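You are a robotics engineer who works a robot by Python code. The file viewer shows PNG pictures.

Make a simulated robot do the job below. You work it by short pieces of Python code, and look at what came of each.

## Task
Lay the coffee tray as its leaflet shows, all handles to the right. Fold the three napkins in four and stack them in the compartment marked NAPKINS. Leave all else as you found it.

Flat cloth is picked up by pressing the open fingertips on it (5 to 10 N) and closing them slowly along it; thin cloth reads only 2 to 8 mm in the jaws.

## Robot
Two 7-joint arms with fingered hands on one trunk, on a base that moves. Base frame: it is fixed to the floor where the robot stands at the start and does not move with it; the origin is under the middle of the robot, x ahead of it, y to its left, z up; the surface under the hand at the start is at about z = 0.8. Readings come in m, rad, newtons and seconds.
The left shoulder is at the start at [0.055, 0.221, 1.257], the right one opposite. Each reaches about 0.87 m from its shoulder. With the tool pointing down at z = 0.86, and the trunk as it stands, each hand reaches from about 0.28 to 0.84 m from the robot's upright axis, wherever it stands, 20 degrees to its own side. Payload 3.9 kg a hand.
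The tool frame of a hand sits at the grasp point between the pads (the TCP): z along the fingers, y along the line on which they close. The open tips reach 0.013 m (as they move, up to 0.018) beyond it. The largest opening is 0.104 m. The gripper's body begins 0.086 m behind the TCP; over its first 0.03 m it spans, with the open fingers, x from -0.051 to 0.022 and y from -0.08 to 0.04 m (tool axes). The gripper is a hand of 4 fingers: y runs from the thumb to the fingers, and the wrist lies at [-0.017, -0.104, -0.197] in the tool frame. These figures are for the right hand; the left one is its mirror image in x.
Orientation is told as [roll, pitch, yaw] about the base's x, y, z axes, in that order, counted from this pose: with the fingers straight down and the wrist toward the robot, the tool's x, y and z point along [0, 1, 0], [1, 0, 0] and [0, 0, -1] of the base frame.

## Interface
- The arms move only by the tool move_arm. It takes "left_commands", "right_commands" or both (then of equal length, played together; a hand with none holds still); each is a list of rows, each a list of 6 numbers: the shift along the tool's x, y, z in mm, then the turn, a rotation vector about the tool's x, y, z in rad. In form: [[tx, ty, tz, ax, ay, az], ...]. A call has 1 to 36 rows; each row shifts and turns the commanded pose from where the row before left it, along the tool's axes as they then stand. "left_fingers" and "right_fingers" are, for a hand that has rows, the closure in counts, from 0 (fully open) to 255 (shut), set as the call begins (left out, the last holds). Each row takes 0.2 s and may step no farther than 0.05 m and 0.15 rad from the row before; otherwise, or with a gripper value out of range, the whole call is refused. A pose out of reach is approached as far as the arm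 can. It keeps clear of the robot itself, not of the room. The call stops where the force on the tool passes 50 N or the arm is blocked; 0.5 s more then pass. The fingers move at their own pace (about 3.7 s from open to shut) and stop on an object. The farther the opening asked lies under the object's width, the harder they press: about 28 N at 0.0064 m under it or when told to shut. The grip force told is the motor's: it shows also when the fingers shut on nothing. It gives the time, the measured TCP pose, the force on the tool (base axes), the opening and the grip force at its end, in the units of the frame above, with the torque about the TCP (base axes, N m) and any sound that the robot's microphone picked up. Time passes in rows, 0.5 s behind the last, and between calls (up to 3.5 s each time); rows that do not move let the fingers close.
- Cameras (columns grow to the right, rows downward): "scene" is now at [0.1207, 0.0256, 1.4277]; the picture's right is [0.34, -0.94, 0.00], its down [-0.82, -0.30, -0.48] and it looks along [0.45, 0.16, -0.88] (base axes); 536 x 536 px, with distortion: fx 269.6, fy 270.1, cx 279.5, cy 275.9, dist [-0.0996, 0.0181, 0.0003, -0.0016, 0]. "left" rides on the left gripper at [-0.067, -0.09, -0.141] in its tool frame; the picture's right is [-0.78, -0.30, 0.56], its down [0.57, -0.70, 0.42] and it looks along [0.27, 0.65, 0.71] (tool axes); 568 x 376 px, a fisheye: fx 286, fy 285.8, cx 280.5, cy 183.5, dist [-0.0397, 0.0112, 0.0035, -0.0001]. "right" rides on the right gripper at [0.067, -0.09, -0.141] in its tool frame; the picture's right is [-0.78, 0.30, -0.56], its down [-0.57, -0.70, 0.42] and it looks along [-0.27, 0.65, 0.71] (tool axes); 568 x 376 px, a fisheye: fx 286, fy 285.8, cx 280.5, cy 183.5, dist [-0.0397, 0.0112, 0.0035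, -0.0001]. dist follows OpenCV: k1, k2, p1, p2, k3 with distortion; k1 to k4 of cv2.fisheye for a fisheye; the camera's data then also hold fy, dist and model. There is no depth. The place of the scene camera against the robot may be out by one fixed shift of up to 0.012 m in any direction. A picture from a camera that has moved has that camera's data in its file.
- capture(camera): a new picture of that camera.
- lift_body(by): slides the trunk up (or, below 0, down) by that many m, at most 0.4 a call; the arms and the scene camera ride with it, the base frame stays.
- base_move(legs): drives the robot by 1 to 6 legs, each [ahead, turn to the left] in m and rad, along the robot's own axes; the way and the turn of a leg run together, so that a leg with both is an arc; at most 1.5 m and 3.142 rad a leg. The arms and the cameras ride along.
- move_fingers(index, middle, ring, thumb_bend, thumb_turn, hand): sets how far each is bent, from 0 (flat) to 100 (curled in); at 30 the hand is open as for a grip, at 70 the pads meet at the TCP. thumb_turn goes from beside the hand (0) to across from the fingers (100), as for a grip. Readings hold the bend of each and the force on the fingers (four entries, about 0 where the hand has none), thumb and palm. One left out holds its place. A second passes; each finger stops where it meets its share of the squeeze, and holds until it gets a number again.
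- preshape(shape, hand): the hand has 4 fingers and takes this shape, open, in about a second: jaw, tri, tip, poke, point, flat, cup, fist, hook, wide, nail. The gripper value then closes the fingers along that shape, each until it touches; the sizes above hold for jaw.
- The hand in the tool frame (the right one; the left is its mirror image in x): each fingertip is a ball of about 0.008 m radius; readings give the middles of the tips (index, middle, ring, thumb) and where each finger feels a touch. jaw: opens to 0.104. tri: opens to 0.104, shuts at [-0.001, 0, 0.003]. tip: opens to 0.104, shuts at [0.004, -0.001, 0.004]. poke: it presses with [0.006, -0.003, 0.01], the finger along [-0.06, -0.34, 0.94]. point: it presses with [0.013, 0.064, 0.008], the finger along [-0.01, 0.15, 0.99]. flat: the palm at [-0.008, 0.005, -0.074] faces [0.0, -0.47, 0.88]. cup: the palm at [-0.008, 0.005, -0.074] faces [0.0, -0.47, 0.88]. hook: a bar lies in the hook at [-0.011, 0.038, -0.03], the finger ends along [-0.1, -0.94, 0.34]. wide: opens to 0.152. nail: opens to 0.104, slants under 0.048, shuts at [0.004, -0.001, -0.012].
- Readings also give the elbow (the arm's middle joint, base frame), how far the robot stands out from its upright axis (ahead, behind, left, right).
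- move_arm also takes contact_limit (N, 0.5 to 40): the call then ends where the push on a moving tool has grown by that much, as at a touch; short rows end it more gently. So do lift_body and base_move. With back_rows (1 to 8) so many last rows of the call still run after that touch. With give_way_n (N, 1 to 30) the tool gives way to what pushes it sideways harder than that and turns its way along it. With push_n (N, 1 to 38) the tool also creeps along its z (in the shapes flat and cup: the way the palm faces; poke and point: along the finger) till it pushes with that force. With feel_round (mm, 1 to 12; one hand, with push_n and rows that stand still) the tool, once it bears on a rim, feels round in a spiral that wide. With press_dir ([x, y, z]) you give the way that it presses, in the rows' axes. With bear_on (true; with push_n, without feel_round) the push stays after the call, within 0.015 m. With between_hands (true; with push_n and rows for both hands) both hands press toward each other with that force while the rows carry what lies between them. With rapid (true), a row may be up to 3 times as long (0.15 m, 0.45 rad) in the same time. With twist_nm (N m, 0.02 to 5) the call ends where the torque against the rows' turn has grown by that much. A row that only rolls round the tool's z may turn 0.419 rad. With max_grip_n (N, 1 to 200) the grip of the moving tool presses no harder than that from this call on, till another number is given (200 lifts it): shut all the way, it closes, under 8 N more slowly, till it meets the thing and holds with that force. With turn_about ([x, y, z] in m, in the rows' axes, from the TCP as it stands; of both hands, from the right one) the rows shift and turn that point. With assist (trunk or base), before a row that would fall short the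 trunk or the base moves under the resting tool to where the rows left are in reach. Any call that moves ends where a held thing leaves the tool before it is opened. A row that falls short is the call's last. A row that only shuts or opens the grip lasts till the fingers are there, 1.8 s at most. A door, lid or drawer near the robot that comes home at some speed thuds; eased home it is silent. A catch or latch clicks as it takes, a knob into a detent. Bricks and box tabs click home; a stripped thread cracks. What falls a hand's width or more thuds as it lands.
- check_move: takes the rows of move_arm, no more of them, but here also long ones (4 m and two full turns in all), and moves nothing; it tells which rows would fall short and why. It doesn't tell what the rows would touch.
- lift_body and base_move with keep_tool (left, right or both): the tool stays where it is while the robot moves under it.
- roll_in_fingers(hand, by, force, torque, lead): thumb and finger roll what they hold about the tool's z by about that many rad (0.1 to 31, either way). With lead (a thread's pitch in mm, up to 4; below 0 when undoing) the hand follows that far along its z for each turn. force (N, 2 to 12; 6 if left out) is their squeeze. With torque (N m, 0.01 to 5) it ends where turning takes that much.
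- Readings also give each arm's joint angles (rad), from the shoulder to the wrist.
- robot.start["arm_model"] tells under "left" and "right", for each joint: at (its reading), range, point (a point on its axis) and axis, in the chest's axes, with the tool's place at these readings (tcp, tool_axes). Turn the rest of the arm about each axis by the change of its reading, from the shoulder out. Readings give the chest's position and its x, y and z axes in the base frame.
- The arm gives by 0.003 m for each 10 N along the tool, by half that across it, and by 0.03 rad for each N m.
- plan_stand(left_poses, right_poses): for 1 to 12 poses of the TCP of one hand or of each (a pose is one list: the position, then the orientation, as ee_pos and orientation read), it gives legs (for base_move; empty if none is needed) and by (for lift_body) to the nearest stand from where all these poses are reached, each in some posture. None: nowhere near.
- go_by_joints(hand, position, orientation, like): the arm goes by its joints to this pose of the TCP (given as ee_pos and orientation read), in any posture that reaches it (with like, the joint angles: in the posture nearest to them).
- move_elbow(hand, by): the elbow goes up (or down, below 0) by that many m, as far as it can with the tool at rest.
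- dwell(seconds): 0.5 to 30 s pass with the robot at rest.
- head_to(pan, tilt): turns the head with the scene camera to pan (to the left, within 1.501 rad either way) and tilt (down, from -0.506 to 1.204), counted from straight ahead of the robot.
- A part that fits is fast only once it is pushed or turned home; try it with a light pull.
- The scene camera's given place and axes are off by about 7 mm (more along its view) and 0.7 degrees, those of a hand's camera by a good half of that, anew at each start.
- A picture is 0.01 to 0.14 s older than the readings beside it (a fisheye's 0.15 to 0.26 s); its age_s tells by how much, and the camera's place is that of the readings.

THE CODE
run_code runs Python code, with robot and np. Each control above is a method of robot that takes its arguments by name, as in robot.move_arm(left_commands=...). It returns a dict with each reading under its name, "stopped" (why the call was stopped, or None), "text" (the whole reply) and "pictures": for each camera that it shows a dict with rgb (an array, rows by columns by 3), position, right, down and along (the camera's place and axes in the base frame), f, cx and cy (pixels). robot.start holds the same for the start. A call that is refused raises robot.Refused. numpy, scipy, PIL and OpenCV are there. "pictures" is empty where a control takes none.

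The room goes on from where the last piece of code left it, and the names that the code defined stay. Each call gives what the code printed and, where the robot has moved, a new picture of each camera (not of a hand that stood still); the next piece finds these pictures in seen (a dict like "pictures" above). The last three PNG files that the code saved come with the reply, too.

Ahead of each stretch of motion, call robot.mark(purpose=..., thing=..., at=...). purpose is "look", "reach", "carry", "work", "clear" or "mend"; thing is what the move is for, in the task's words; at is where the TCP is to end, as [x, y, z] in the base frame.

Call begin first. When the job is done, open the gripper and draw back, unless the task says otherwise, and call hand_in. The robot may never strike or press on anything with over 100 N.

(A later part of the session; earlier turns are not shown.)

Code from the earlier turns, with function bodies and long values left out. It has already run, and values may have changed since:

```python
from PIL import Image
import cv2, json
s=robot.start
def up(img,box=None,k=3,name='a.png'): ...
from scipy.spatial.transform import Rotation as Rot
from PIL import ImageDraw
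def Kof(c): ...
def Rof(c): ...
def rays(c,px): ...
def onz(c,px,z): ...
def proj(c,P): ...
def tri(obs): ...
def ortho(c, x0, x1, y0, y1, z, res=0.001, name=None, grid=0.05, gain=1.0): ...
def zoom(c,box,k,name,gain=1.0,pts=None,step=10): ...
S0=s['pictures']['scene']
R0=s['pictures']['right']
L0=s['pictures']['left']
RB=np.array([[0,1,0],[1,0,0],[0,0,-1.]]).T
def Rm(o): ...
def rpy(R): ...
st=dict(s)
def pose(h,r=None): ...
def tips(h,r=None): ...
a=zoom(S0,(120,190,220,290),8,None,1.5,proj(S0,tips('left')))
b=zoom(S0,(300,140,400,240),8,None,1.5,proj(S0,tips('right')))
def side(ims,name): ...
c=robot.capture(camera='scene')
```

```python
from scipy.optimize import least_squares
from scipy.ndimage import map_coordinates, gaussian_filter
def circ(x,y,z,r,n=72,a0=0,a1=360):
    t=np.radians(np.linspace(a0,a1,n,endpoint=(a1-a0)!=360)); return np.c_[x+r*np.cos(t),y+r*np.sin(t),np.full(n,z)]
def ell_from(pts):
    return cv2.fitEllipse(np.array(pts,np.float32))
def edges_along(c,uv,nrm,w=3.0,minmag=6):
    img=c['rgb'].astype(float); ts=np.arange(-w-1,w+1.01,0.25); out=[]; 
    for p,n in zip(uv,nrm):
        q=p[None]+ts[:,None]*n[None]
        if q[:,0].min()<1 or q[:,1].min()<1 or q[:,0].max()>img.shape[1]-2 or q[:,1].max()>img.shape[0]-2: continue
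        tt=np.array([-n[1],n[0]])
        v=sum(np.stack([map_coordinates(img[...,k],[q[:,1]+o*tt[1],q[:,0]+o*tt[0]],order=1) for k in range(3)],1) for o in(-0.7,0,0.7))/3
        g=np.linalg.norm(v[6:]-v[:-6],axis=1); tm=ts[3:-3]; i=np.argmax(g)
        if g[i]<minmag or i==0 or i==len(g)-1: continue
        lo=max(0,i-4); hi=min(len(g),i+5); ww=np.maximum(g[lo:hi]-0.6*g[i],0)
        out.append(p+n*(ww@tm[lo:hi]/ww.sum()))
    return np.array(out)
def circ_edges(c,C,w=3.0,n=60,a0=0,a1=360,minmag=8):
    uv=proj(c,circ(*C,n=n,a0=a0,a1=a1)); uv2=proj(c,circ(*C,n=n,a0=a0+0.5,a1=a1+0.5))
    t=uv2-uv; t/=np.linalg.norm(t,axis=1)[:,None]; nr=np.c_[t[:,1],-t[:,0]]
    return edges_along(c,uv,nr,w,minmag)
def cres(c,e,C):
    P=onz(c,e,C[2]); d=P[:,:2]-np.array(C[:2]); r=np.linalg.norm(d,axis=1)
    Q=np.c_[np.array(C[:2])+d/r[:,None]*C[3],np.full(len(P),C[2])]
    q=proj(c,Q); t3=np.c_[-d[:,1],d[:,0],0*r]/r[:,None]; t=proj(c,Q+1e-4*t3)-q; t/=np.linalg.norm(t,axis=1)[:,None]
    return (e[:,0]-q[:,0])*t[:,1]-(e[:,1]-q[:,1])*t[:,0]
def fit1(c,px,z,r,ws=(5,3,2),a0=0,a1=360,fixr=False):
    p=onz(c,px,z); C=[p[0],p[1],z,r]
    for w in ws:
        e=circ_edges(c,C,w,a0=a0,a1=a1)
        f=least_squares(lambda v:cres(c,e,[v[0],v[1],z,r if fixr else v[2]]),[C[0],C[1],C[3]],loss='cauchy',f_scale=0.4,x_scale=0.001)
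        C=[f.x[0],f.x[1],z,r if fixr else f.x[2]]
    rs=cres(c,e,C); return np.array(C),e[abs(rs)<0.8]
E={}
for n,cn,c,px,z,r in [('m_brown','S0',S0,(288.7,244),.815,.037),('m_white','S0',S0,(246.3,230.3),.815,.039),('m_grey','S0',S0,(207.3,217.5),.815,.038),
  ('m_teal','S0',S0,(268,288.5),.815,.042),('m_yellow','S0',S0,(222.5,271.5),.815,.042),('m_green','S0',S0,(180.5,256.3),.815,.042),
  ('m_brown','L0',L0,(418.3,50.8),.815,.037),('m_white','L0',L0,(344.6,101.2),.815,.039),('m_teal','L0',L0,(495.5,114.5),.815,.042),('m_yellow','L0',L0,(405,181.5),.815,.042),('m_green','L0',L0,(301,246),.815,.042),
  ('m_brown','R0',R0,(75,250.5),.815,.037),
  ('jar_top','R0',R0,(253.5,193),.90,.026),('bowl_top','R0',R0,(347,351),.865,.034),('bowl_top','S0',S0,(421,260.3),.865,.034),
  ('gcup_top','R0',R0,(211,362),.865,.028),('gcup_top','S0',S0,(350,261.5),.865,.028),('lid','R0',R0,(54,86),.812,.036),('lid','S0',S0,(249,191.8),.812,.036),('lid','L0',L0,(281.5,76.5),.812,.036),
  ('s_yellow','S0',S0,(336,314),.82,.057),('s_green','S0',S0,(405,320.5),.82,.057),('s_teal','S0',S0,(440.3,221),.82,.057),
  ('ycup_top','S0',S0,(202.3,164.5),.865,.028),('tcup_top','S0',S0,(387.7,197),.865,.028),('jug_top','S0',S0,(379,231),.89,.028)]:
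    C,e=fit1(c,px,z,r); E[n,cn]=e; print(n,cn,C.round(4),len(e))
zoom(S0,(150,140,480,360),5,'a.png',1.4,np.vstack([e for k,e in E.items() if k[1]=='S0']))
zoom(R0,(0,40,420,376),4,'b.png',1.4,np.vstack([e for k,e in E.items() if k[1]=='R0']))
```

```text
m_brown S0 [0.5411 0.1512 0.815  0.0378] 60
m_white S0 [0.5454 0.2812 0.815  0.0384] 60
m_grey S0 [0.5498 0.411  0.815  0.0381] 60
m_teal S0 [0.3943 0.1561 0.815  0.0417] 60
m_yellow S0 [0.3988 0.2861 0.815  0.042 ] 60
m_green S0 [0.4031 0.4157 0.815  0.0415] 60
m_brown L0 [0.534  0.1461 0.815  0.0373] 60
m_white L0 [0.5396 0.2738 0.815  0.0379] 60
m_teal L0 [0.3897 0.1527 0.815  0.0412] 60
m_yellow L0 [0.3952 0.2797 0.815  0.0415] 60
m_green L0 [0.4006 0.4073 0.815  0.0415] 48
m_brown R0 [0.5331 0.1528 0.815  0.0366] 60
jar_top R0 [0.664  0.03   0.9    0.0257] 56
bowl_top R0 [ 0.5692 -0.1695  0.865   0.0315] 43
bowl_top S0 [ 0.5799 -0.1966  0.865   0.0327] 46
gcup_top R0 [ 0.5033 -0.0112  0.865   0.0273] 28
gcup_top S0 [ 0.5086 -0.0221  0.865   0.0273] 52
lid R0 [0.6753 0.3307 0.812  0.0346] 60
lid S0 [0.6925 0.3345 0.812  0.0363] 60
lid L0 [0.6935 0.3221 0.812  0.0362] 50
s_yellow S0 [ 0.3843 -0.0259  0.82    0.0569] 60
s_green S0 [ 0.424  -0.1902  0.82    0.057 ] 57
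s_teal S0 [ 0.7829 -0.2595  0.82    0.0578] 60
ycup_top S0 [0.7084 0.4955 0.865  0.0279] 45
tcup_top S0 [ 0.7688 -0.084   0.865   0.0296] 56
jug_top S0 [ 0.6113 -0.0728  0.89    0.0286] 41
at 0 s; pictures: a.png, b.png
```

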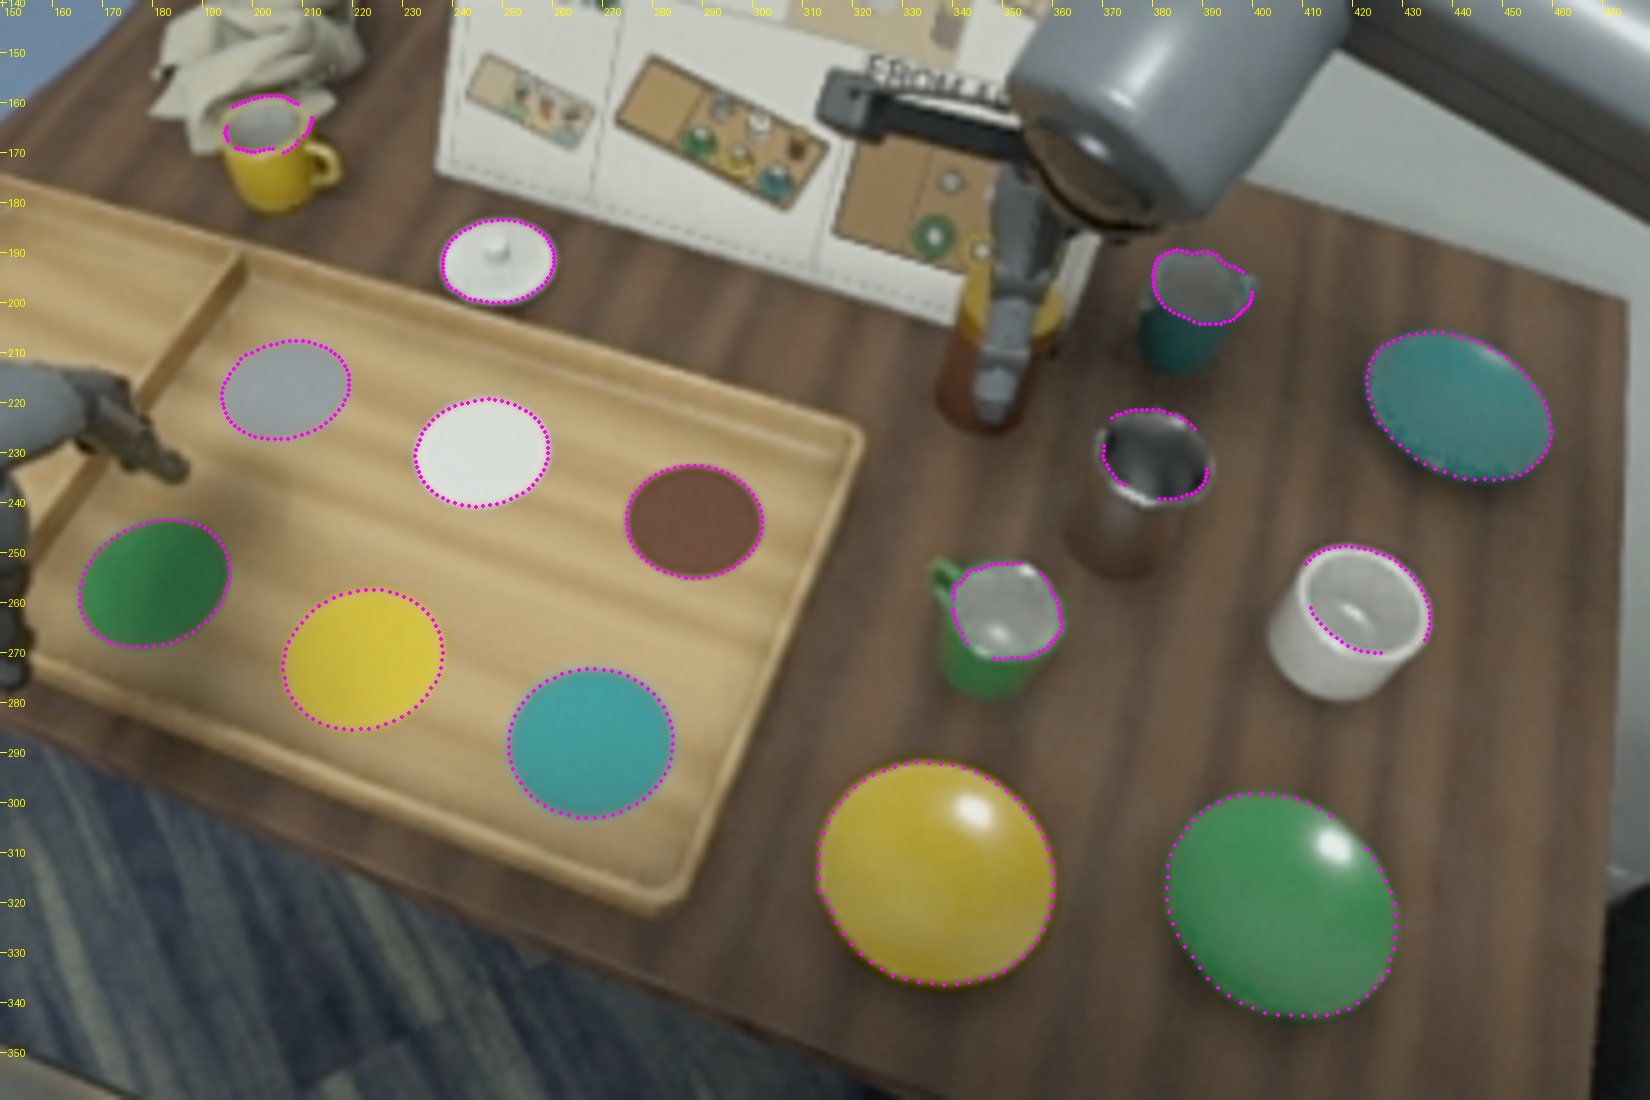

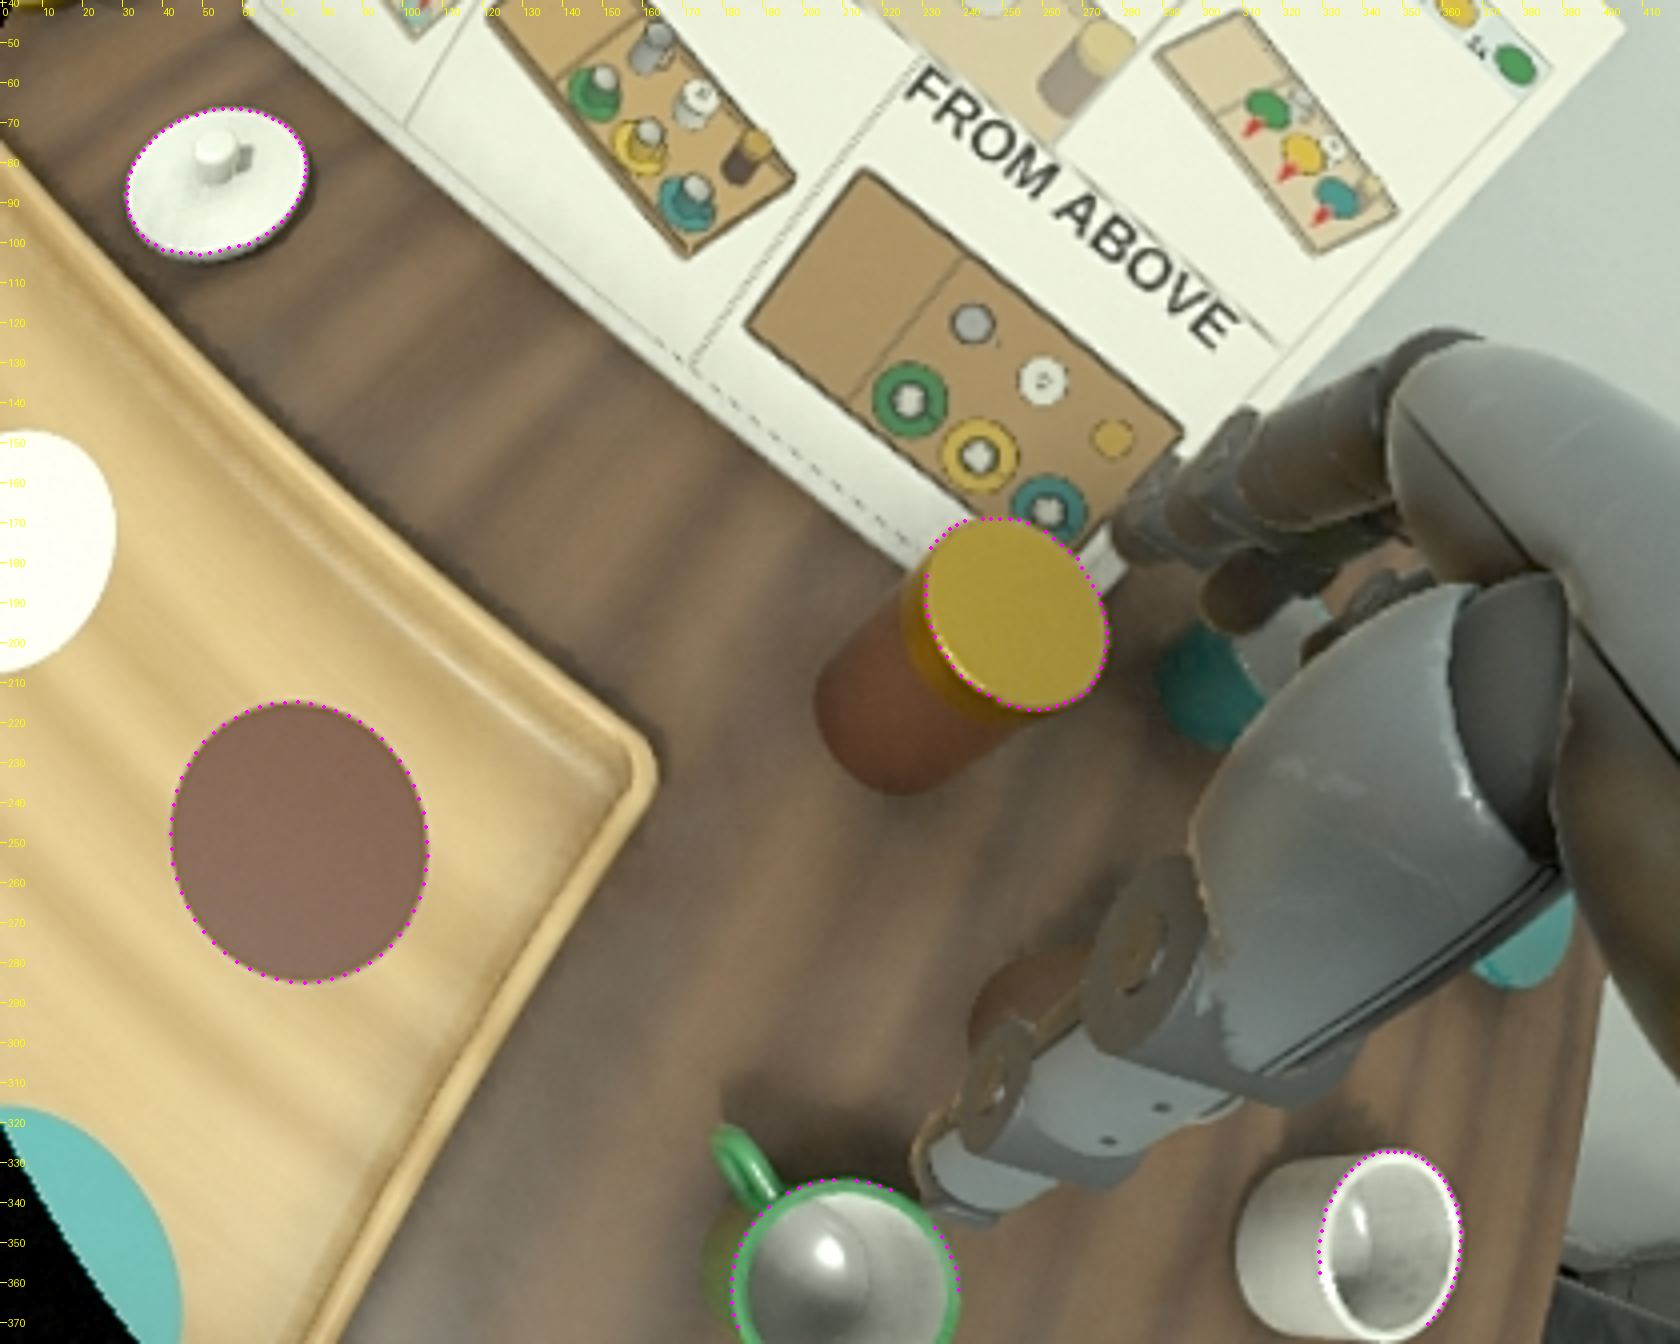

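```python
def corr(c,v):
    # v: shift (3) and turn (3) in camera axes
    R=Rof(c); R=np.linalg.svd(R)[0]@np.linalg.svd(R)[2]; d=dict(c)
    d['position']=np.array(c['position'])+np.array(v[:3])@R
    Rn=Rot.from_rotvec(v[3:6]).as_matrix().T@R
    d['right'],d['down'],d['along']=Rn; return d
PIC={'S0':('scene',S0),'L0':('left',L0),'R0':('right',R0)}
# base arcs
def arc_edges(c,C,half=65,w=2.5,minmag=4):
    a=np.degrees(np.arctan2(c['position'][1]-C[1],c['position'][0]-C[0]))
    return circ_edges(c,C,w,n=30,a0=a-half,a1=a+half,minmag=minmag)
p=onz(R0,(225,217),0.805); print(p)
E['jar_bot','R0']=arc_edges(R0,[p[0],p[1],.805,.027],w=4)
C,e=fit1(R0,(10,177),.815,.038); p=onz(S0,(246.3,230.3),.815)
E['m_white','R0']=circ_edges(R0,[0.538,0.279,.815,.0375],5)
zoom(R0,(0,120,300,260),5,'a.png',1.4,np.vstack([E['jar_bot','R0'],E['m_white','R0']]))
PT=[]  # known points: (pic, world point, pixel, sigma)
PT+= [('S0',tips('left',s)[0],(184,233.3),1.2),('S0',tips('left',s)[3],(151.7,273.5),1.2),('S0',tips('right',s)[3],(348,220),1.2)]
PT+= [('L0',tips('left',s)[0],(273,165.5),1.5),('L0',tips('left',s)[1],(249.5,183),1.5),('R0',tips('right',s)[0],(286.5,171),2.0),('R0',tips('right',s)[1],(308.7,189.5),1.5)]
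OBJ={'m_brown':[.535,.15,.815,.0375],'m_white':[.54,.278,.815,.038],'m_grey':[.545,.408,.815,.038],'m_teal':[.39,.154,.815,.0415],'m_yellow':[.395,.283,.815,.0415],'m_green':[.40,.41,.815,.0415],
 'jar_top':[.664,.03,.9,.026],'jar_bot':[.664,.03,.805,.026],'bowl_top':[.575,-.185,.865,.033],'gcup_top':[.505,-.015,.865,.028],'lid':[.685,.33,.812,.036],
 's_yellow':[.384,-.026,.82,.057],'s_green':[.424,-.19,.82,.057],'s_teal':[.783,-.26,.82,.057]}
CAL={'scene':np.zeros(6),'left':np.zeros(6),'right':np.zeros(6)}
PP={}
def BA(extra=None,verbose=True):
    on=list(OBJ); cn=list(CAL); pn=[k for k in PIC if PIC[k][0]!='scene']
    x0=np.r_[np.concatenate([CAL[k] for k in cn]),np.concatenate([OBJ[k] for k in on]),np.concatenate([PP.get(k,np.zeros(6)) for k in pn])]
    def un(x):
        cal={k:x[6*i:6*i+6] for i,k in enumerate(cn)}; o=6*len(cn)
        ob={k:x[o+4*i:o+4*i+4] for i,k in enumerate(on)}; o+=4*len(on)
        pp={k:x[o+6*i:o+6*i+6] for i,k in enumerate(pn)}
        return cal,ob,pp
    def res(x):
        cal,ob,pp=un(x); r=[]
        cs={k:corr(c,cal[n]+pp.get(k,0)) for k,(n,c) in PIC.items()}
        for (o,k),e in E.items():
            if o in ob and k in cs and len(e)>4:
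                q=cres(cs[k],e[::2],ob[o]); r.append(np.sign(q)*np.sqrt(np.log1p((q/0.6)**2))*0.6/0.8)
        for k,P,px,sg in PT:
            cc=cs[k] if PIC[k][0]=='scene' else corr(PIC[k][1],cal[PIC[k][0]])
            r.append((proj(cc,P)-px)/sg)
        r.append(cal['scene']/[.008,.008,.01,.008,.008,.008])
        for k in('left','right'): r.append(cal[k]/[.003,.003,.003,.005,.005,.005])
        for k in pn: r.append(pp[k]/[.002,.002,.002,.004,.004,.004])
        ms=[k for k in on if k[:2]=='m_']
        r.append(np.array([(ob[k][2]-ob[ms[0]][2])/.0002 for k in ms[1:]]))
        r.append(np.array([(ob['s_green'][2]-ob['s_yellow'][2])/.0003,(ob['s_teal'][2]-ob['s_yellow'][2])/.0003,(ob['s_yellow'][2]-ob['jar_bot'][2]-0.016)/.01]))
        r.append((ob['jar_top'][:2]-ob['jar_bot'][:2])/.0003); r.append([(ob['jar_top'][3]-ob['jar_bot'][3]-0.0005)/.001,(ob['m_brown'][2]-ob['jar_bot'][2]-0.007)/.003])
        if extra: r.append(extra(ob))
        return np.concatenate(r)
    f=least_squares(res,x0,x_scale=0.001,max_nfev=30)
    cal,ob,pp=un(f.x); CAL.update(cal); OBJ.update(ob); PP.update(pp)
    if verbose:
        print('cost',f.cost)
        for d in(cal,ob,pp):
            for k,v in d.items(): print(k,v.round(4))
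np.set_printoptions(suppress=True,precision=4,linewidth=160)
BA()
```

```text
[0.67682119 0.02524742 0.805     ]
cost 26.055831069449578
scene [ 0.0012  0.0029  0.0189 -0.0019 -0.0033  0.    ]
left [-0.0003  0.0006  0.0036 -0.0042  0.0029 -0.004 ]
right [ 0.0019 -0.0019 -0.0014  0.0027  0.0016 -0.0036]
m_brown [0.5344 0.1506 0.8131 0.0371]
m_white [0.5382 0.2771 0.8131 0.0374]
m_grey [0.5426 0.4037 0.8131 0.0371]
m_teal [0.3916 0.1555 0.8131 0.0409]
m_yellow [0.3959 0.282  0.8131 0.0411]
m_green [0.4001 0.4081 0.8131 0.0408]
jar_top [0.6771 0.0234 0.8888 0.0276]
jar_bot [0.6771 0.0234 0.8061 0.0273]
bowl_top [ 0.576  -0.1891  0.8542  0.0336]
gcup_top [ 0.5055 -0.0179  0.8583  0.0276]
lid [0.6733 0.3251 0.8185 0.0343]
s_yellow [ 0.3801 -0.0214  0.8221  0.0549]
s_green [ 0.4187 -0.1799  0.8221  0.055 ]
s_teal [ 0.7638 -0.2456  0.8221  0.0556]
L0 [-0.0007 -0.      0.0015 -0.0024  0.0013 -0.0024]
R0 [ 0.0017  0.0012 -0.0007 -0.0001  0.0018 -0.0022]
at 0 s; pictures: a.png
```

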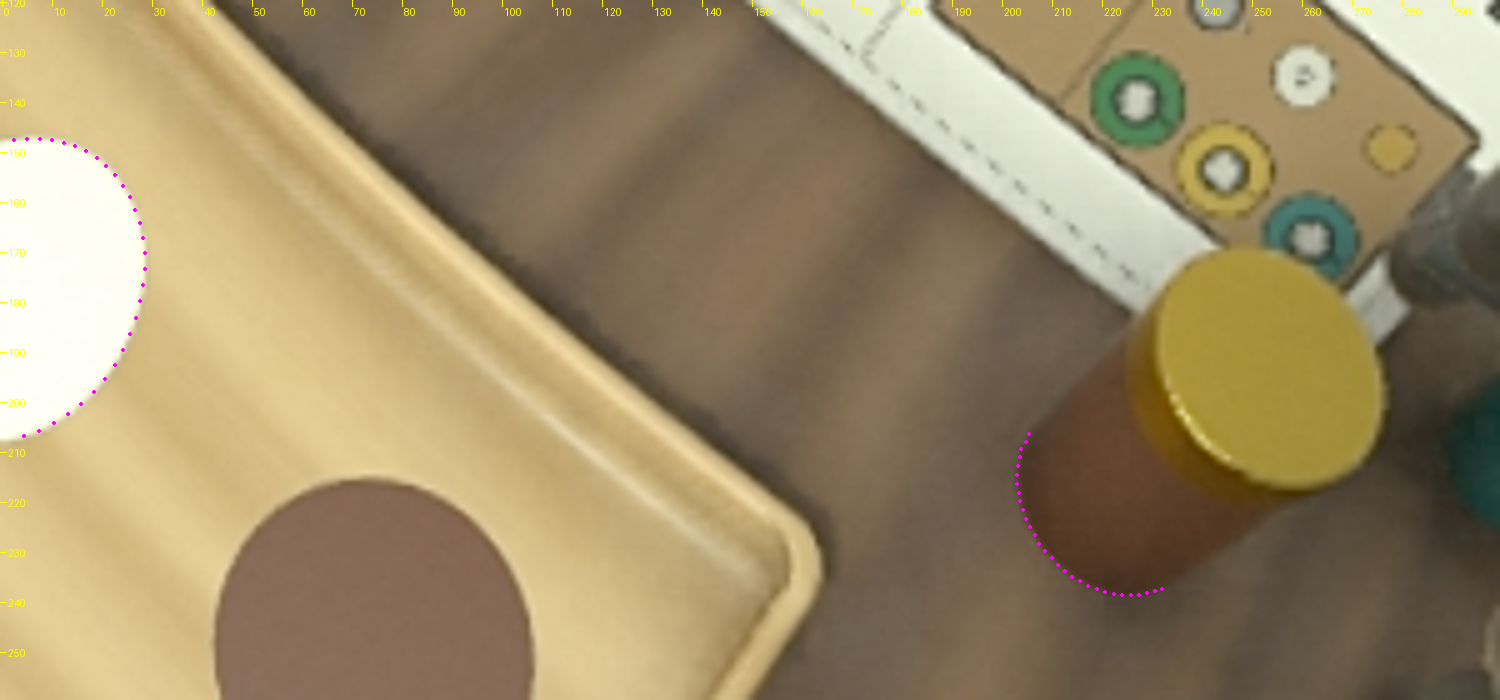

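```python
def cam(n,c): return corr(c,CAL[n])
Sc=cam('scene',S0); Rc=corr(R0,CAL['right']+PP['R0']); Lc=corr(L0,CAL['left']+PP['L0'])
print('leaf BL',tri([(Sc,(237,174)),(Rc,(61.3,43.5)),(Lc,(242,87.5))]))
print('leaf 4',tri([(Sc,(355.5,109)),(Rc,(330,15))]))
print('leaf green',tri([(Sc,(336.3,186.7)),(Rc,(227,140))]))
print('leaf yellow saucer icon',tri([(Sc,(376.5,112.8)),(Rc,(364,41.5))]))
print('BR',onz(Rc,(275,190),.806))
print('lid knob',tri([(Sc,(248.5,188)),(Rc,(53.5,77)),(Lc,(276.7,69.5))]))
from scipy.spatial.transform import Slerp
from scipy.interpolate import PchipInterpolator
LOG=[]
def upd(r,show=True):
    global st
    st=dict(st); st.update({k:v for k,v in r.items() if k!='pictures'}); LOG.append({k:v for k,v in r.items() if k!='pictures'})
    if show: rep(r)
    return r
def rep(r,hs=('left','right')):
    print('t',r.get('time_s'),'stopped:',r.get('stopped'))
    for h in hs:
        if h+'_ee_pos' in r: print(' ',h,np.round(r[h+'_ee_pos'],4),np.round(np.degrees(r[h+'_orientation']),1),'F',r[h+'_force'],'w',r[h+'_grip_width'],'g',r[h+'_grasp_force'],'ff',r[h+'_finger forces'],'el',r[h+'_elbow'])
    for l in r['text'].split('\n'):
        if not l.startswith(('time_s','left_','right_','trunk','robot x','stands','chest','head')): print('  >',l)
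def O(yaw=0,pitch=0,roll=0):
    # yaw about base z; pitch/roll in the yawed frame (deg)
    return Rot.from_euler('xyz',np.radians([roll,pitch,yaw])).as_matrix()@RB
def rows_from(p,R,poses):
    out=[]
    for q,Q in poses:
        out.append([float(v) for v in np.r_[1000*R.T@(q-p),Rot.from_matrix(R.T@Q).as_rotvec()]]); p,R=q,Q
    return out
def dense(p0,R0_,wps,blend=0.04):
    # polyline with rounded corners; returns positions, rotations
    P=[np.array(p0,float)]; Rs=[R0_]
    for w in wps:
        P.append(np.array(w[0],float)); Rs.append(w[1] if w[1] is not None else Rs[-1])
    seg=[max(np.linalg.norm(P[i+1]-P[i]),0.3*Rot.from_matrix(Rs[i].T@Rs[i+1]).magnitude(),1e-5) for i in range(len(P)-1)]
    u=np.r_[0,np.cumsum(seg)]; P=np.array(P); sl=Slerp(u,Rot.from_matrix(Rs))
    t=np.linspace(0,u[-1],600); X=np.stack([np.interp(t,u,P[:,k]) for k in range(3)],1); RR=sl(t)
    for i in range(1,len(P)-1):
        b=min(blend,seg[i-1]/2,seg[i]/2); m=(t>u[i]-b)&(t<u[i]+b)
        if not m.any(): continue
        a=P[i]+(P[i-1]-P[i])*b/seg[i-1]; c=P[i]+(P[i+1]-P[i])*b/seg[i]; q=((t[m]-u[i]+b)/(2*b))[:,None]
        X[m]=(1-q)**2*a+2*q*(1-q)*P[i]+q*q*c
    return X,RR
def timed(X,RR,v=0.04,w=0.13,n=None,ease=2.0):
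    d=np.maximum(np.linalg.norm(np.diff(X,axis=0),axis=1)/v,(RR[:-1].inv()*RR[1:]).magnitude()/w)+1e-9
    u=np.r_[0,np.cumsum(d)]; L=u[-1]
    nn=int(np.ceil(L+min(ease,max(1,L)))) 
    if n is None: n=nn
    e=min(ease*n/nn,n/2); tt=np.arange(1,n+1)
    vv=L/(n-e)
    ss=np.where(tt<e,0.5*vv*tt**2/e,np.where(tt>n-e,L-0.5*vv*(n-tt)**2/e,vv*(tt-e/2)))
    k=np.interp(ss,u,np.arange(len(u))); sl=Slerp(np.arange(len(u)),RR)
    Q=sl(np.clip(k,0,len(u)-1)).as_matrix(); Pn=np.stack([np.interp(k,np.arange(len(u)),X[:,j]) for j in range(3)],1)
    return list(zip(Pn,Q))
def plan(h,wps,v=0.04,w=0.13,n=None,blend=0.04,start=None):
    p,R=start or pose(h); X,RR=dense(p,R,wps,blend); return timed(X,RR,v,w,n)
def go(left=None,right=None,v=0.04,w=0.13,blend=0.04,hold=0,lf=None,rf=None,n=None,show=True,**kw):
    W={k:x for k,x in(('left',left),('right',right)) if x is not None}
    N=max([len(plan(h,x,v,w,blend=blend)) for h,x in W.items()]+[n or 0])
    RW={h:rows_from(*pose(h),plan(h,x,v,w,N,blend))+[[0.]*6]*hold for h,x in W.items()}
    N+=hold; i=0
    while i<N:
        a={h+'_commands':x[i:i+36] for h,x in RW.items()}
        if i==0:
            if lf is not None: a['left_fingers']=int(lf)
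            if rf is not None: a['right_fingers']=int(rf)
        r=upd(robot.move_arm(**a,**kw),show); i+=36
        if r['stopped']: break
    return r
def chk(left=None,right=None,blend=0.04):
    W={k:x for k,x in(('left',left),('right',right)) if x is not None}
    N=min(36,max(len(plan(h,x,blend=blend)) for h,x in W.items()))
    r=robot.check_move(**{h+'_commands':rows_from(*pose(h),plan(h,x,n=N,blend=blend)) for h,x in W.items()})
    print(N,r['text']); return r
def cnt(wd): return int(np.clip(round(255*(1-wd/0.104)),0,255))
A=np.array
r=chk(right=[(A([.677,.023,.93]),O(20)),(A([.677,.023,.862]),O(20)),(A([.677,.023,.92]),O(20)),(A([.534,.15,.92]),O(30)),(A([.534,.15,.87]),O(30))])
print(r)
```

```text
leaf BL (array([0.7421, 0.3976, 0.8101]), [0.3471714813369901, 0.44392777836154546, 0.2387234954859212])
leaf 4 (array([0.8553, 0.0798, 1.0288]), [0.2623256900136408, 0.5331038608622172])
leaf green (array([0.7467, 0.0768, 0.8535]), [0.1574078120051394, 0.3489538550772367])
leaf yellow saucer icon (array([0.8533, 0.0256, 1.0324]), [0.05325287711091133, 0.10420186263001985])
BR [ 0.7671 -0.0257  0.806 ]
lid knob (array([0.6726, 0.3242, 0.8329]), [0.4674095437553889, 0.18173402263283628, 0.7173321202682559])
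13 every row is in reach
right fingertips at the last pose, as now bent (base frame): [[0.579, 0.19, 0.867], [0.592, 0.17, 0.866], [0.603, 0.149, 0.87], [0.482, 0.12, 0.869]]
{'stopped': None, 'text': 'every row is in reach\nright fingertips at the last pose, as now bent (base frame): [[0.579, 0.19, 0.867], [0.592, 0.17, 0.866], [0.603, 0.149, 0.87], [0.482, 0.12, 0.869]]', 'every row is in reach': '', 'right fingertips at the last pose, as now bent (base frame)': [[0.579, 0.19, 0.867], [0.592, 0.17, 0.866], [0.603, 0.149, 0.87], [0.482, 0.12, 0.869]], 'pictures': {}}
at 0 s; pictures: scene
```

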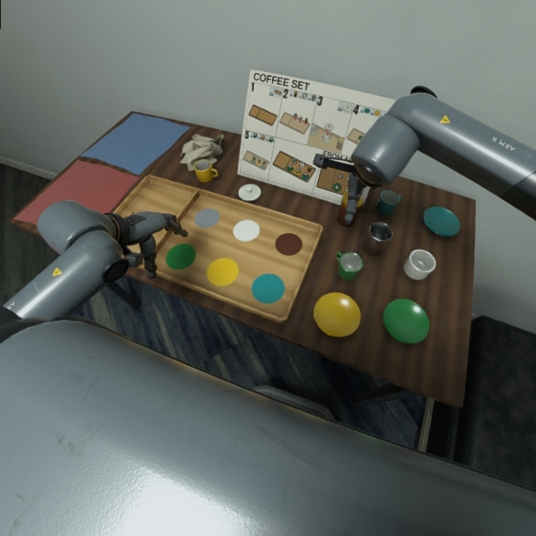

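```python
robot.mark(purpose='reach',thing='coffee jar',at=[.677,.023,.864])
r=upd(robot.preshape(shape='tri',hand='right')); print(r['right_fingertips'],r['right_bend'])
```

```text
t 0.9 stopped: None
  left [0.3496 0.3742 0.922 ] [-0.4 -0.4 -0.3] F [-0.2, 0.0, 0.0] w 0.1036 g 0.1 ff [0.0, 0.1, 0.0, 0.0, 0.0, 0.0] el [-0.106, 0.42, 1.119]
  right [0.5871 0.021  0.9757] [0.4 0.1 0.2] F [0.0, -0.1, 0.0] w 0.104 g 0.0 ff [0.1, 0.1, 0.0, 0.1, 0.0, 0.1] el [0.358, -0.316, 1.2088]
[[0.0122, 0.0592, 0.0023], [-0.0115, 0.0591, 0.0038], [-0.03, -0.0072, -0.0511], [-0.0002, -0.0603, 0.001]] [30.0, 30.0, 93.0, 30.0, 98.0]
at 1 s; pictures: scene
```

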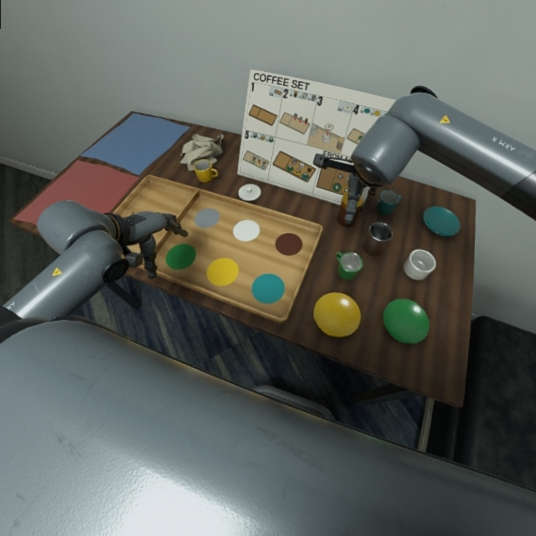

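```python
def pic(r,n,key=None):
    c=r['pictures'][n]
    if key: PIC[key]=(n,c)
    return cam(n,c)
r=go(right=[(A([.672,.021,.955]),O(30)),(A([.677,.023,.915]),O(30))],rf=cnt(.082),hold=1)
print(r['right_fingertips'])
c=pic(r,'right','R1'); sc=pic(r,'scene')
zoom(c,(0,0,568,376),2.8,'a.png',1.4,np.vstack([proj(c,circ(*OBJ[k])) for k in('jar_top','jar_bot','m_brown','gcup_top','bowl_top','lid')]+[proj(c,tips('right'))]),step=20)
```

```text
t 3.0 stopped: None
  left [0.3497 0.3742 0.9219] [-0.4 -0.4 -0.3] F [0.0, 0.1, -0.1] w 0.1036 g 0.1 ff [0.1, 0.0, 0.0, 0.0, 0.1, 0.0] el [-0.106, 0.4201, 1.1181]
  right [0.6765 0.0228 0.9149] [-0.1  0.  30. ] F [0.2, -0.1, 0.0] w 0.0823 g 0.0 ff [0.1, 0.1, 0.1, 0.0, 0.1, 0.0] el [0.3592, -0.2839, 1.176]
  > right joints allow a turn about the tool's z of: [1.571, 0.0]
[[0.0112, 0.0479, 0.0046], [-0.0113, 0.0485, 0.0036], [-0.0302, -0.0066, -0.0544], [-0.0002, -0.0484, 0.0032]]
Traceback (most recent call last):
  File "code8", line 8, in <module>
    c=pic(r,'right','R1'); sc=pic(r,'scene')
  File "code8", line 3, in pic
    c=r['pictures'][n]
      ~~~~~~~~~~~~~^^^
KeyError: 'right'
at 3 s; pictures: scene, right
```

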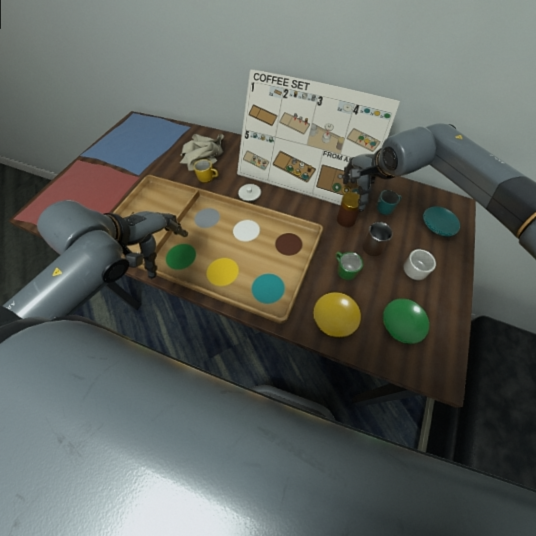

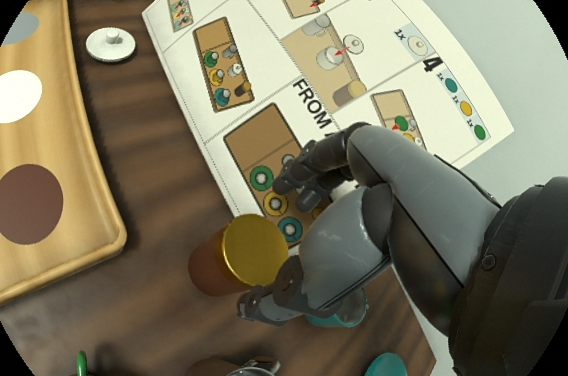

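```python
def pic(n,key=None,fresh=False):
    c=robot.capture(camera=n)['pictures'][n] if fresh else seen[n]
    if key: PIC[key]=(n,c)
    return cam(n,c)
print(LOG[-1]['text'])
c=pic('right','R1')
def over(c,keys,h=None,name='a.png',box=None,k=2.8,gain=1.4,extra=[]):
    box=box or (0,0,c['rgb'].shape[1],c['rgb'].shape[0])
    return zoom(c,box,k,name,gain,np.vstack([proj(c,circ(*OBJ[q])) for q in keys]+([proj(c,tips(h))] if h else [])+[proj(c,np.array(x).reshape(-1,3)) for x in extra]),step=20 if k<4 else 10)
over(c,('jar_top','jar_bot','m_brown','m_white','gcup_top','s_teal','lid'),'right')
```

```text
time_s: 3.0
left_ee_pos: [0.3497, 0.3742, 0.9219]
left_orientation: [-0.007, -0.007, -0.005]
left_force: [0.0, 0.1, -0.1]
left_ft_torque: [-0.02, -0.01, -0.01]
left_grip_width: 0.1036
left_grasp_force: 0.1
left_shape: jaw
left_bend: [30.0, 30.0, 30.0, 30.0, 98.0]
left_finger forces: [0.1, 0.0, 0.0, 0.0, 0.1, 0.0]
left_fingertips: [[-0.0125, 0.059, 0.0034], [0.0106, 0.0599, 0.0053], [0.0349, 0.0596, 0.0006], [-0.0001, -0.06, 0.001]]
left_joint angles: [-0.815, 0.817, 0.222, 2.513, 0.586, -0.97, 0.374]
left_elbow: [-0.106, 0.4201, 1.1181]
right_ee_pos: [0.6765, 0.0228, 0.9149]
right_orientation: [-0.002, 0.0, 0.523]
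right_force: [0.2, -0.1, 0.0]
right_ft_torque: [0.01, 0.03, 0.02]
right_grip_width: 0.0823
right_grasp_force: 0.0
right_shape: tri
right_bend: [39.0, 38.0, 95.0, 38.0, 99.0]
right_finger forces: [0.1, 0.1, 0.1, 0.0, 0.1, 0.0]
right_fingertips: [[0.0112, 0.0479, 0.0046], [-0.0113, 0.0485, 0.0036], [-0.0302, -0.0066, -0.0544], [-0.0002, -0.0484, 0.0032]]
right_joint angles: [1.168, 0.52, -1.152, 1.028, -1.995, 0.798, -2.894]
right_elbow: [0.3592, -0.2839, 1.176]
right joints allow a turn about the tool's z of: [1.571, 0.0]
trunk travel left (down, up): [-0.704, 0.236]
robot x, y, heading: [-0.0034, -0.0006, -0.002]
stands out: [0.75, 0.24, 0.5, 0.36]
chest position: [0.0003, 0.0002, 1.2512]
chest axes: [[1.0, 0.0, -0.0001], [0.0, 1.0, 0.0], [0.0001, 0.0, 1.0]]
head pan, tilt: [0.347, 1.07]
at 3 s; pictures: a.png
```

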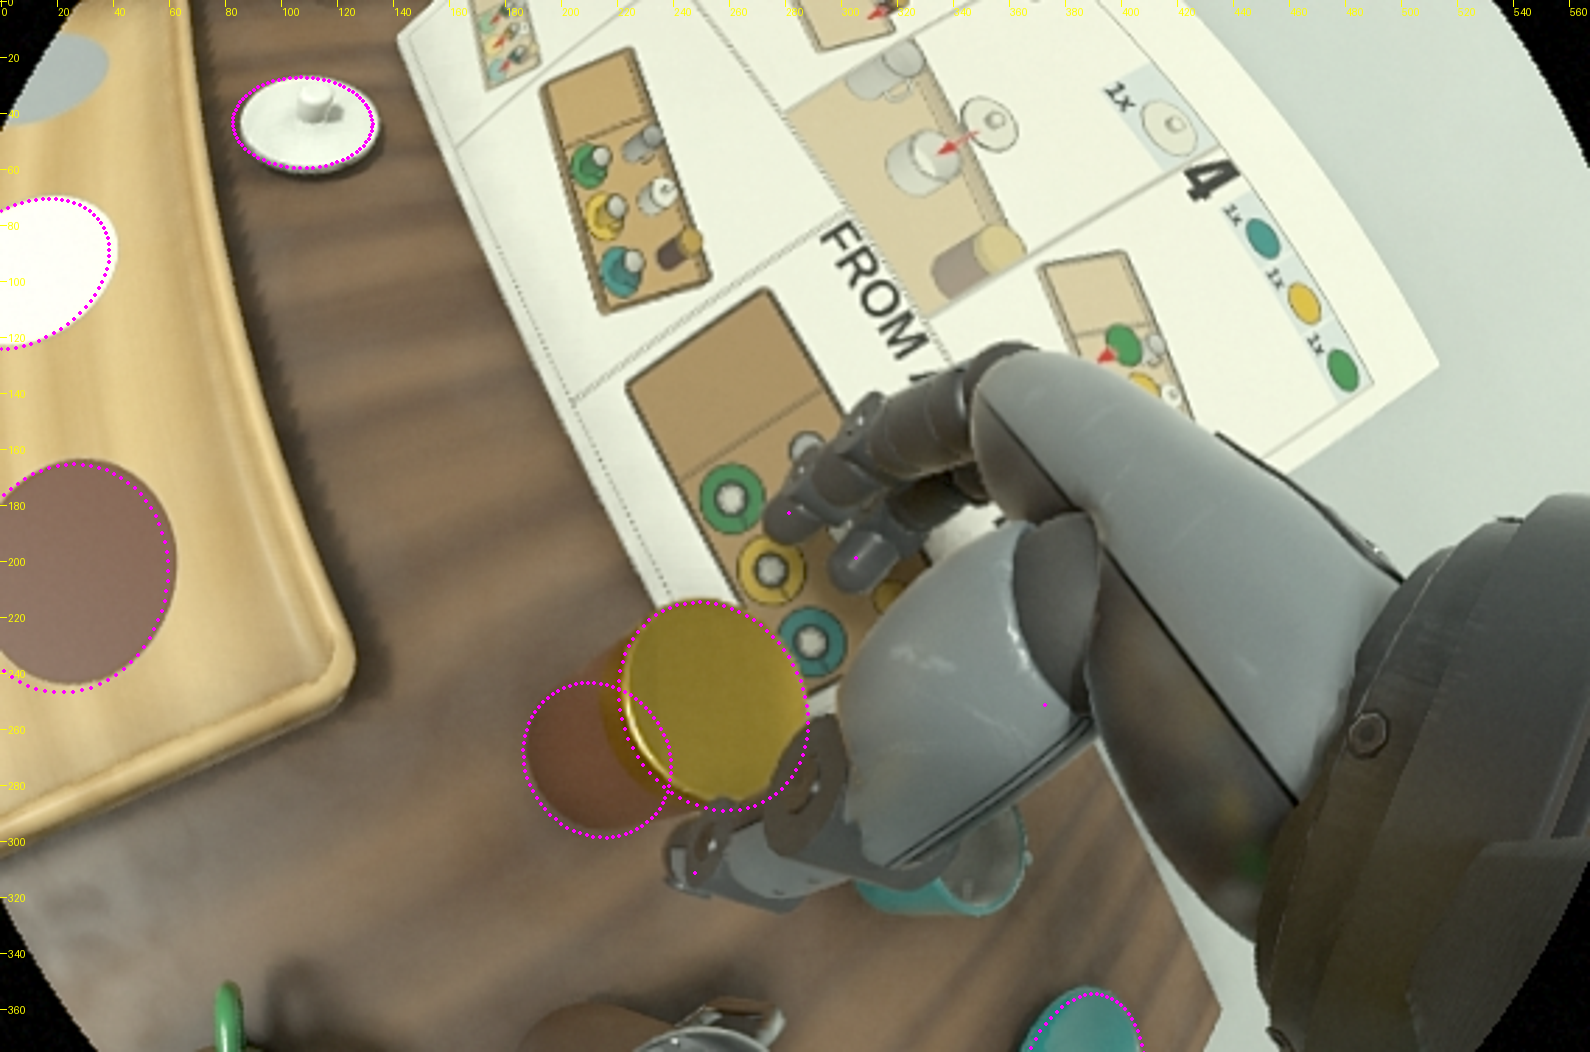

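```python
def addc(key,names,w=4,arcs={}):
    n,c=PIC[key]; cc=corr(c,CAL[n]+PP.get(key,0))
    for q in names:
        a=arcs.get(q,(0,360))
        if a=='near': e=arc_edges(cc,OBJ[q],w=w)
        else: e=circ_edges(cc,OBJ[q],w,a0=a[0],a1=a[1])
        if len(e)>6: E[q,key]=e
addc('R1',['jar_top','jar_bot','m_brown','m_white','lid','s_teal'],arcs={'jar_bot':'near'})
BA()
j=OBJ['jar_top']
r=go(right=[(A([j[0],j[1],.864]),O(30))],v=0.025)
def grip(h,force=12,n=1,to=255,**kw):
    r=upd(robot.move_arm(**{h+'_commands':[[0.]*6]*n,h+'_fingers':to},max_grip_n=force,**kw)); print(r[h+'_fingertips']); return r
r=grip('right',12)
```

```text
cost 31.278830498469432
scene [ 0.0017  0.0029  0.0189 -0.0019 -0.0041 -0.    ]
left [-0.0004  0.0006  0.0042 -0.0044  0.0031 -0.004 ]
right [ 0.002  -0.0021 -0.0019  0.0019  0.001  -0.005 ]
m_brown [0.5355 0.151  0.8117 0.0373]
m_white [0.5392 0.2779 0.8118 0.0375]
m_grey [0.5436 0.4048 0.8117 0.0372]
m_teal [0.3923 0.1559 0.8117 0.041 ]
m_yellow [0.3966 0.2827 0.8118 0.0412]
m_green [0.4007 0.4092 0.8118 0.0409]
jar_top [0.678  0.0236 0.8881 0.0275]
jar_bot [0.678  0.0236 0.8054 0.0274]
bowl_top [ 0.5769 -0.1893  0.8532  0.0336]
gcup_top [ 0.5063 -0.0179  0.8571  0.0277]
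lid [0.6749 0.3261 0.8169 0.0344]
s_yellow [ 0.3819 -0.0217  0.8182  0.0553]
s_green [ 0.4207 -0.1811  0.8182  0.0553]
s_teal [ 0.7679 -0.247   0.8182  0.056 ]
L0 [-0.001   0.0004  0.0017 -0.0029  0.0013 -0.0025]
R0 [ 0.0016  0.0007  0.0009 -0.0002  0.0019 -0.0005]
R1 [-0.      0.0006 -0.0018 -0.0005 -0.0007 -0.0026]
t 4.5 stopped: None
  left [0.3497 0.3742 0.9219] [-0.4 -0.4 -0.3] F [0.0, 0.1, -0.1] w 0.1036 g 0.0 ff [0.1, 0.1, 0.0, 0.0, 0.0, 0.1] el [-0.106, 0.4201, 1.1181]
  right [0.6781 0.0239 0.8646] [-0.1  0.  29.9] F [0.0, 0.0, 0.4] w 0.0826 g 0.1 ff [0.0, 0.0, 0.1, 0.1, 0.0, 0.1] el [0.3539, -0.2681, 1.1551]
  > right joints allow a turn about the tool's z of: [1.396, 0.0]
t 6.6 stopped: None
  left [0.3497 0.3742 0.9219] [-0.4 -0.4 -0.3] F [-0.1, -0.2, -0.2] w 0.1036 g 0.1 ff [0.0, 0.1, 0.1, 0.0, 0.0, 0.0] el [-0.106, 0.4201, 1.1181]
  right [0.6782 0.0239 0.8644] [-0.1 -0.1 29.9] F [0.0, -0.1, 0.5] w 0.0469 g 12.2 ff [4.9, 7.0, 0.1, 0.0, 12.0, 0.0] el [0.354, -0.267, 1.154]
  > right joints allow a turn about the tool's z of: [1.396, 0.0]
[[0.0099, 0.0312, 0.0045], [-0.0111, 0.0309, 0.0043], [-0.0301, -0.0072, -0.0592], [0.0001, -0.0345, 0.0031]]
at 7 s; pictures: scene, right
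```

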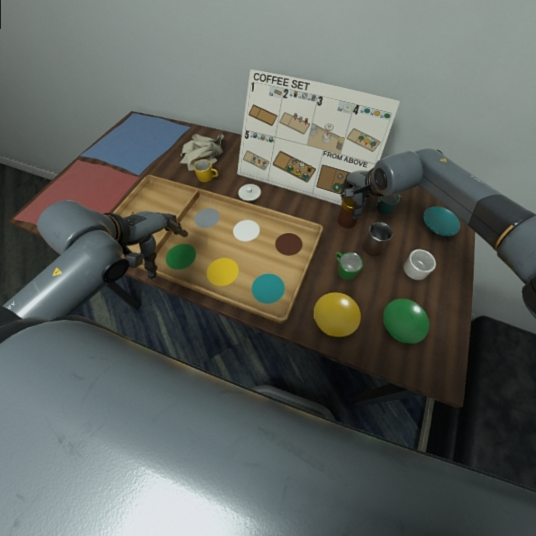

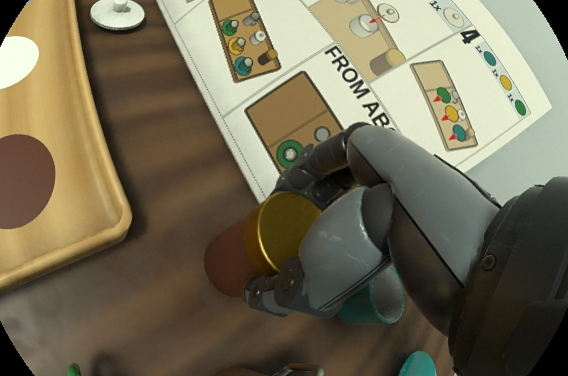

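```python
def held_centre(h,r=None):
    t=np.array((r or st)[h+'_fingertips']); a,b,c=t[0,:2],t[1,:2],t[3,:2]
    M=2*np.array([b-a,c-a]); x=np.linalg.solve(M,[b@b-a@a,c@c-a@a]); return x,np.linalg.norm(x-a)-0.008
print(held_centre('right'))
m=OBJ['m_brown']; p,R=pose('right')
robot.mark(purpose='carry',thing='coffee jar',at=[m[0],m[1],.871])
r=go(right=[(p+[0,0,.06],O(30)),(A([m[0],m[1],.925]),O(25)),(A([m[0],m[1],.883]),O(25))],blend=0.03)
def touch(h,dz,lim=3,step=0.004,dirv=(0,0,-1),**kw):
    p,R=pose(h); n=int(np.ceil(dz/step)); d=R.T@np.array(dirv,float)*dz/n*1000
    return upd(robot.move_arm(**{h+'_commands':[[float(d[0]),float(d[1]),float(d[2]),0,0,0]]*n},contact_limit=lim,**kw))
if not r['stopped']: r=touch('right',0.022,2.5,0.003)
```

```text
(array([-0.0001, -0.0009]), np.float64(0.025618150791890407))
t 8.9 stopped: None
  left [0.3496 0.3744 0.9218] [-0.4 -0.4 -0.4] F [-0.1, -0.1, 0.1] w 0.1036 g 0.1 ff [0.0, 0.0, 0.0, 0.1, 0.1, 0.0] el [-0.1059, 0.4202, 1.119]
  right [0.5357 0.1502 0.8835] [ 0.3  0.3 25.3] F [0.4, -0.1, -0.7] w 0.0464 g 12.0 ff [4.9, 7.0, 0.1, 0.1, 11.8, 0.0] el [0.3599, -0.2332, 1.16]
  > right joints allow a turn about the tool's z of: [1.396, -0.524]
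t 10.8 stopped: stopped in row 7 (right hand): the force on the tool changed by as much as was asked; the commanded pose now lies on the row's line, as far along as the tool got
  left [0.3497 0.3743 0.9218] [-0.4 -0.4 -0.3] F [-0.2, -0.1, 0.1] w 0.1036 g 0.0 ff [0.0, 0.0, 0.0, 0.1, 0.0, 0.0] el [-0.1063, 0.4201, 1.1181]
  right [0.5353 0.1505 0.8712] [ 0.3  0.3 25.3] F [0.5, -0.1, -0.5] w 0.0464 g 11.8 ff [4.9, 7.1, 0.0, 0.0, 11.9, 0.1] el [0.359, -0.2301, 1.1549]
  > right joints allow a turn about the tool's z of: [1.396, -0.524]
  > stopped in row 7 (right hand): the force on the tool changed by as much as was asked; the commanded pose now lies on the row's line, as far along as the tool got
at 11 s; pictures: scene, right
```

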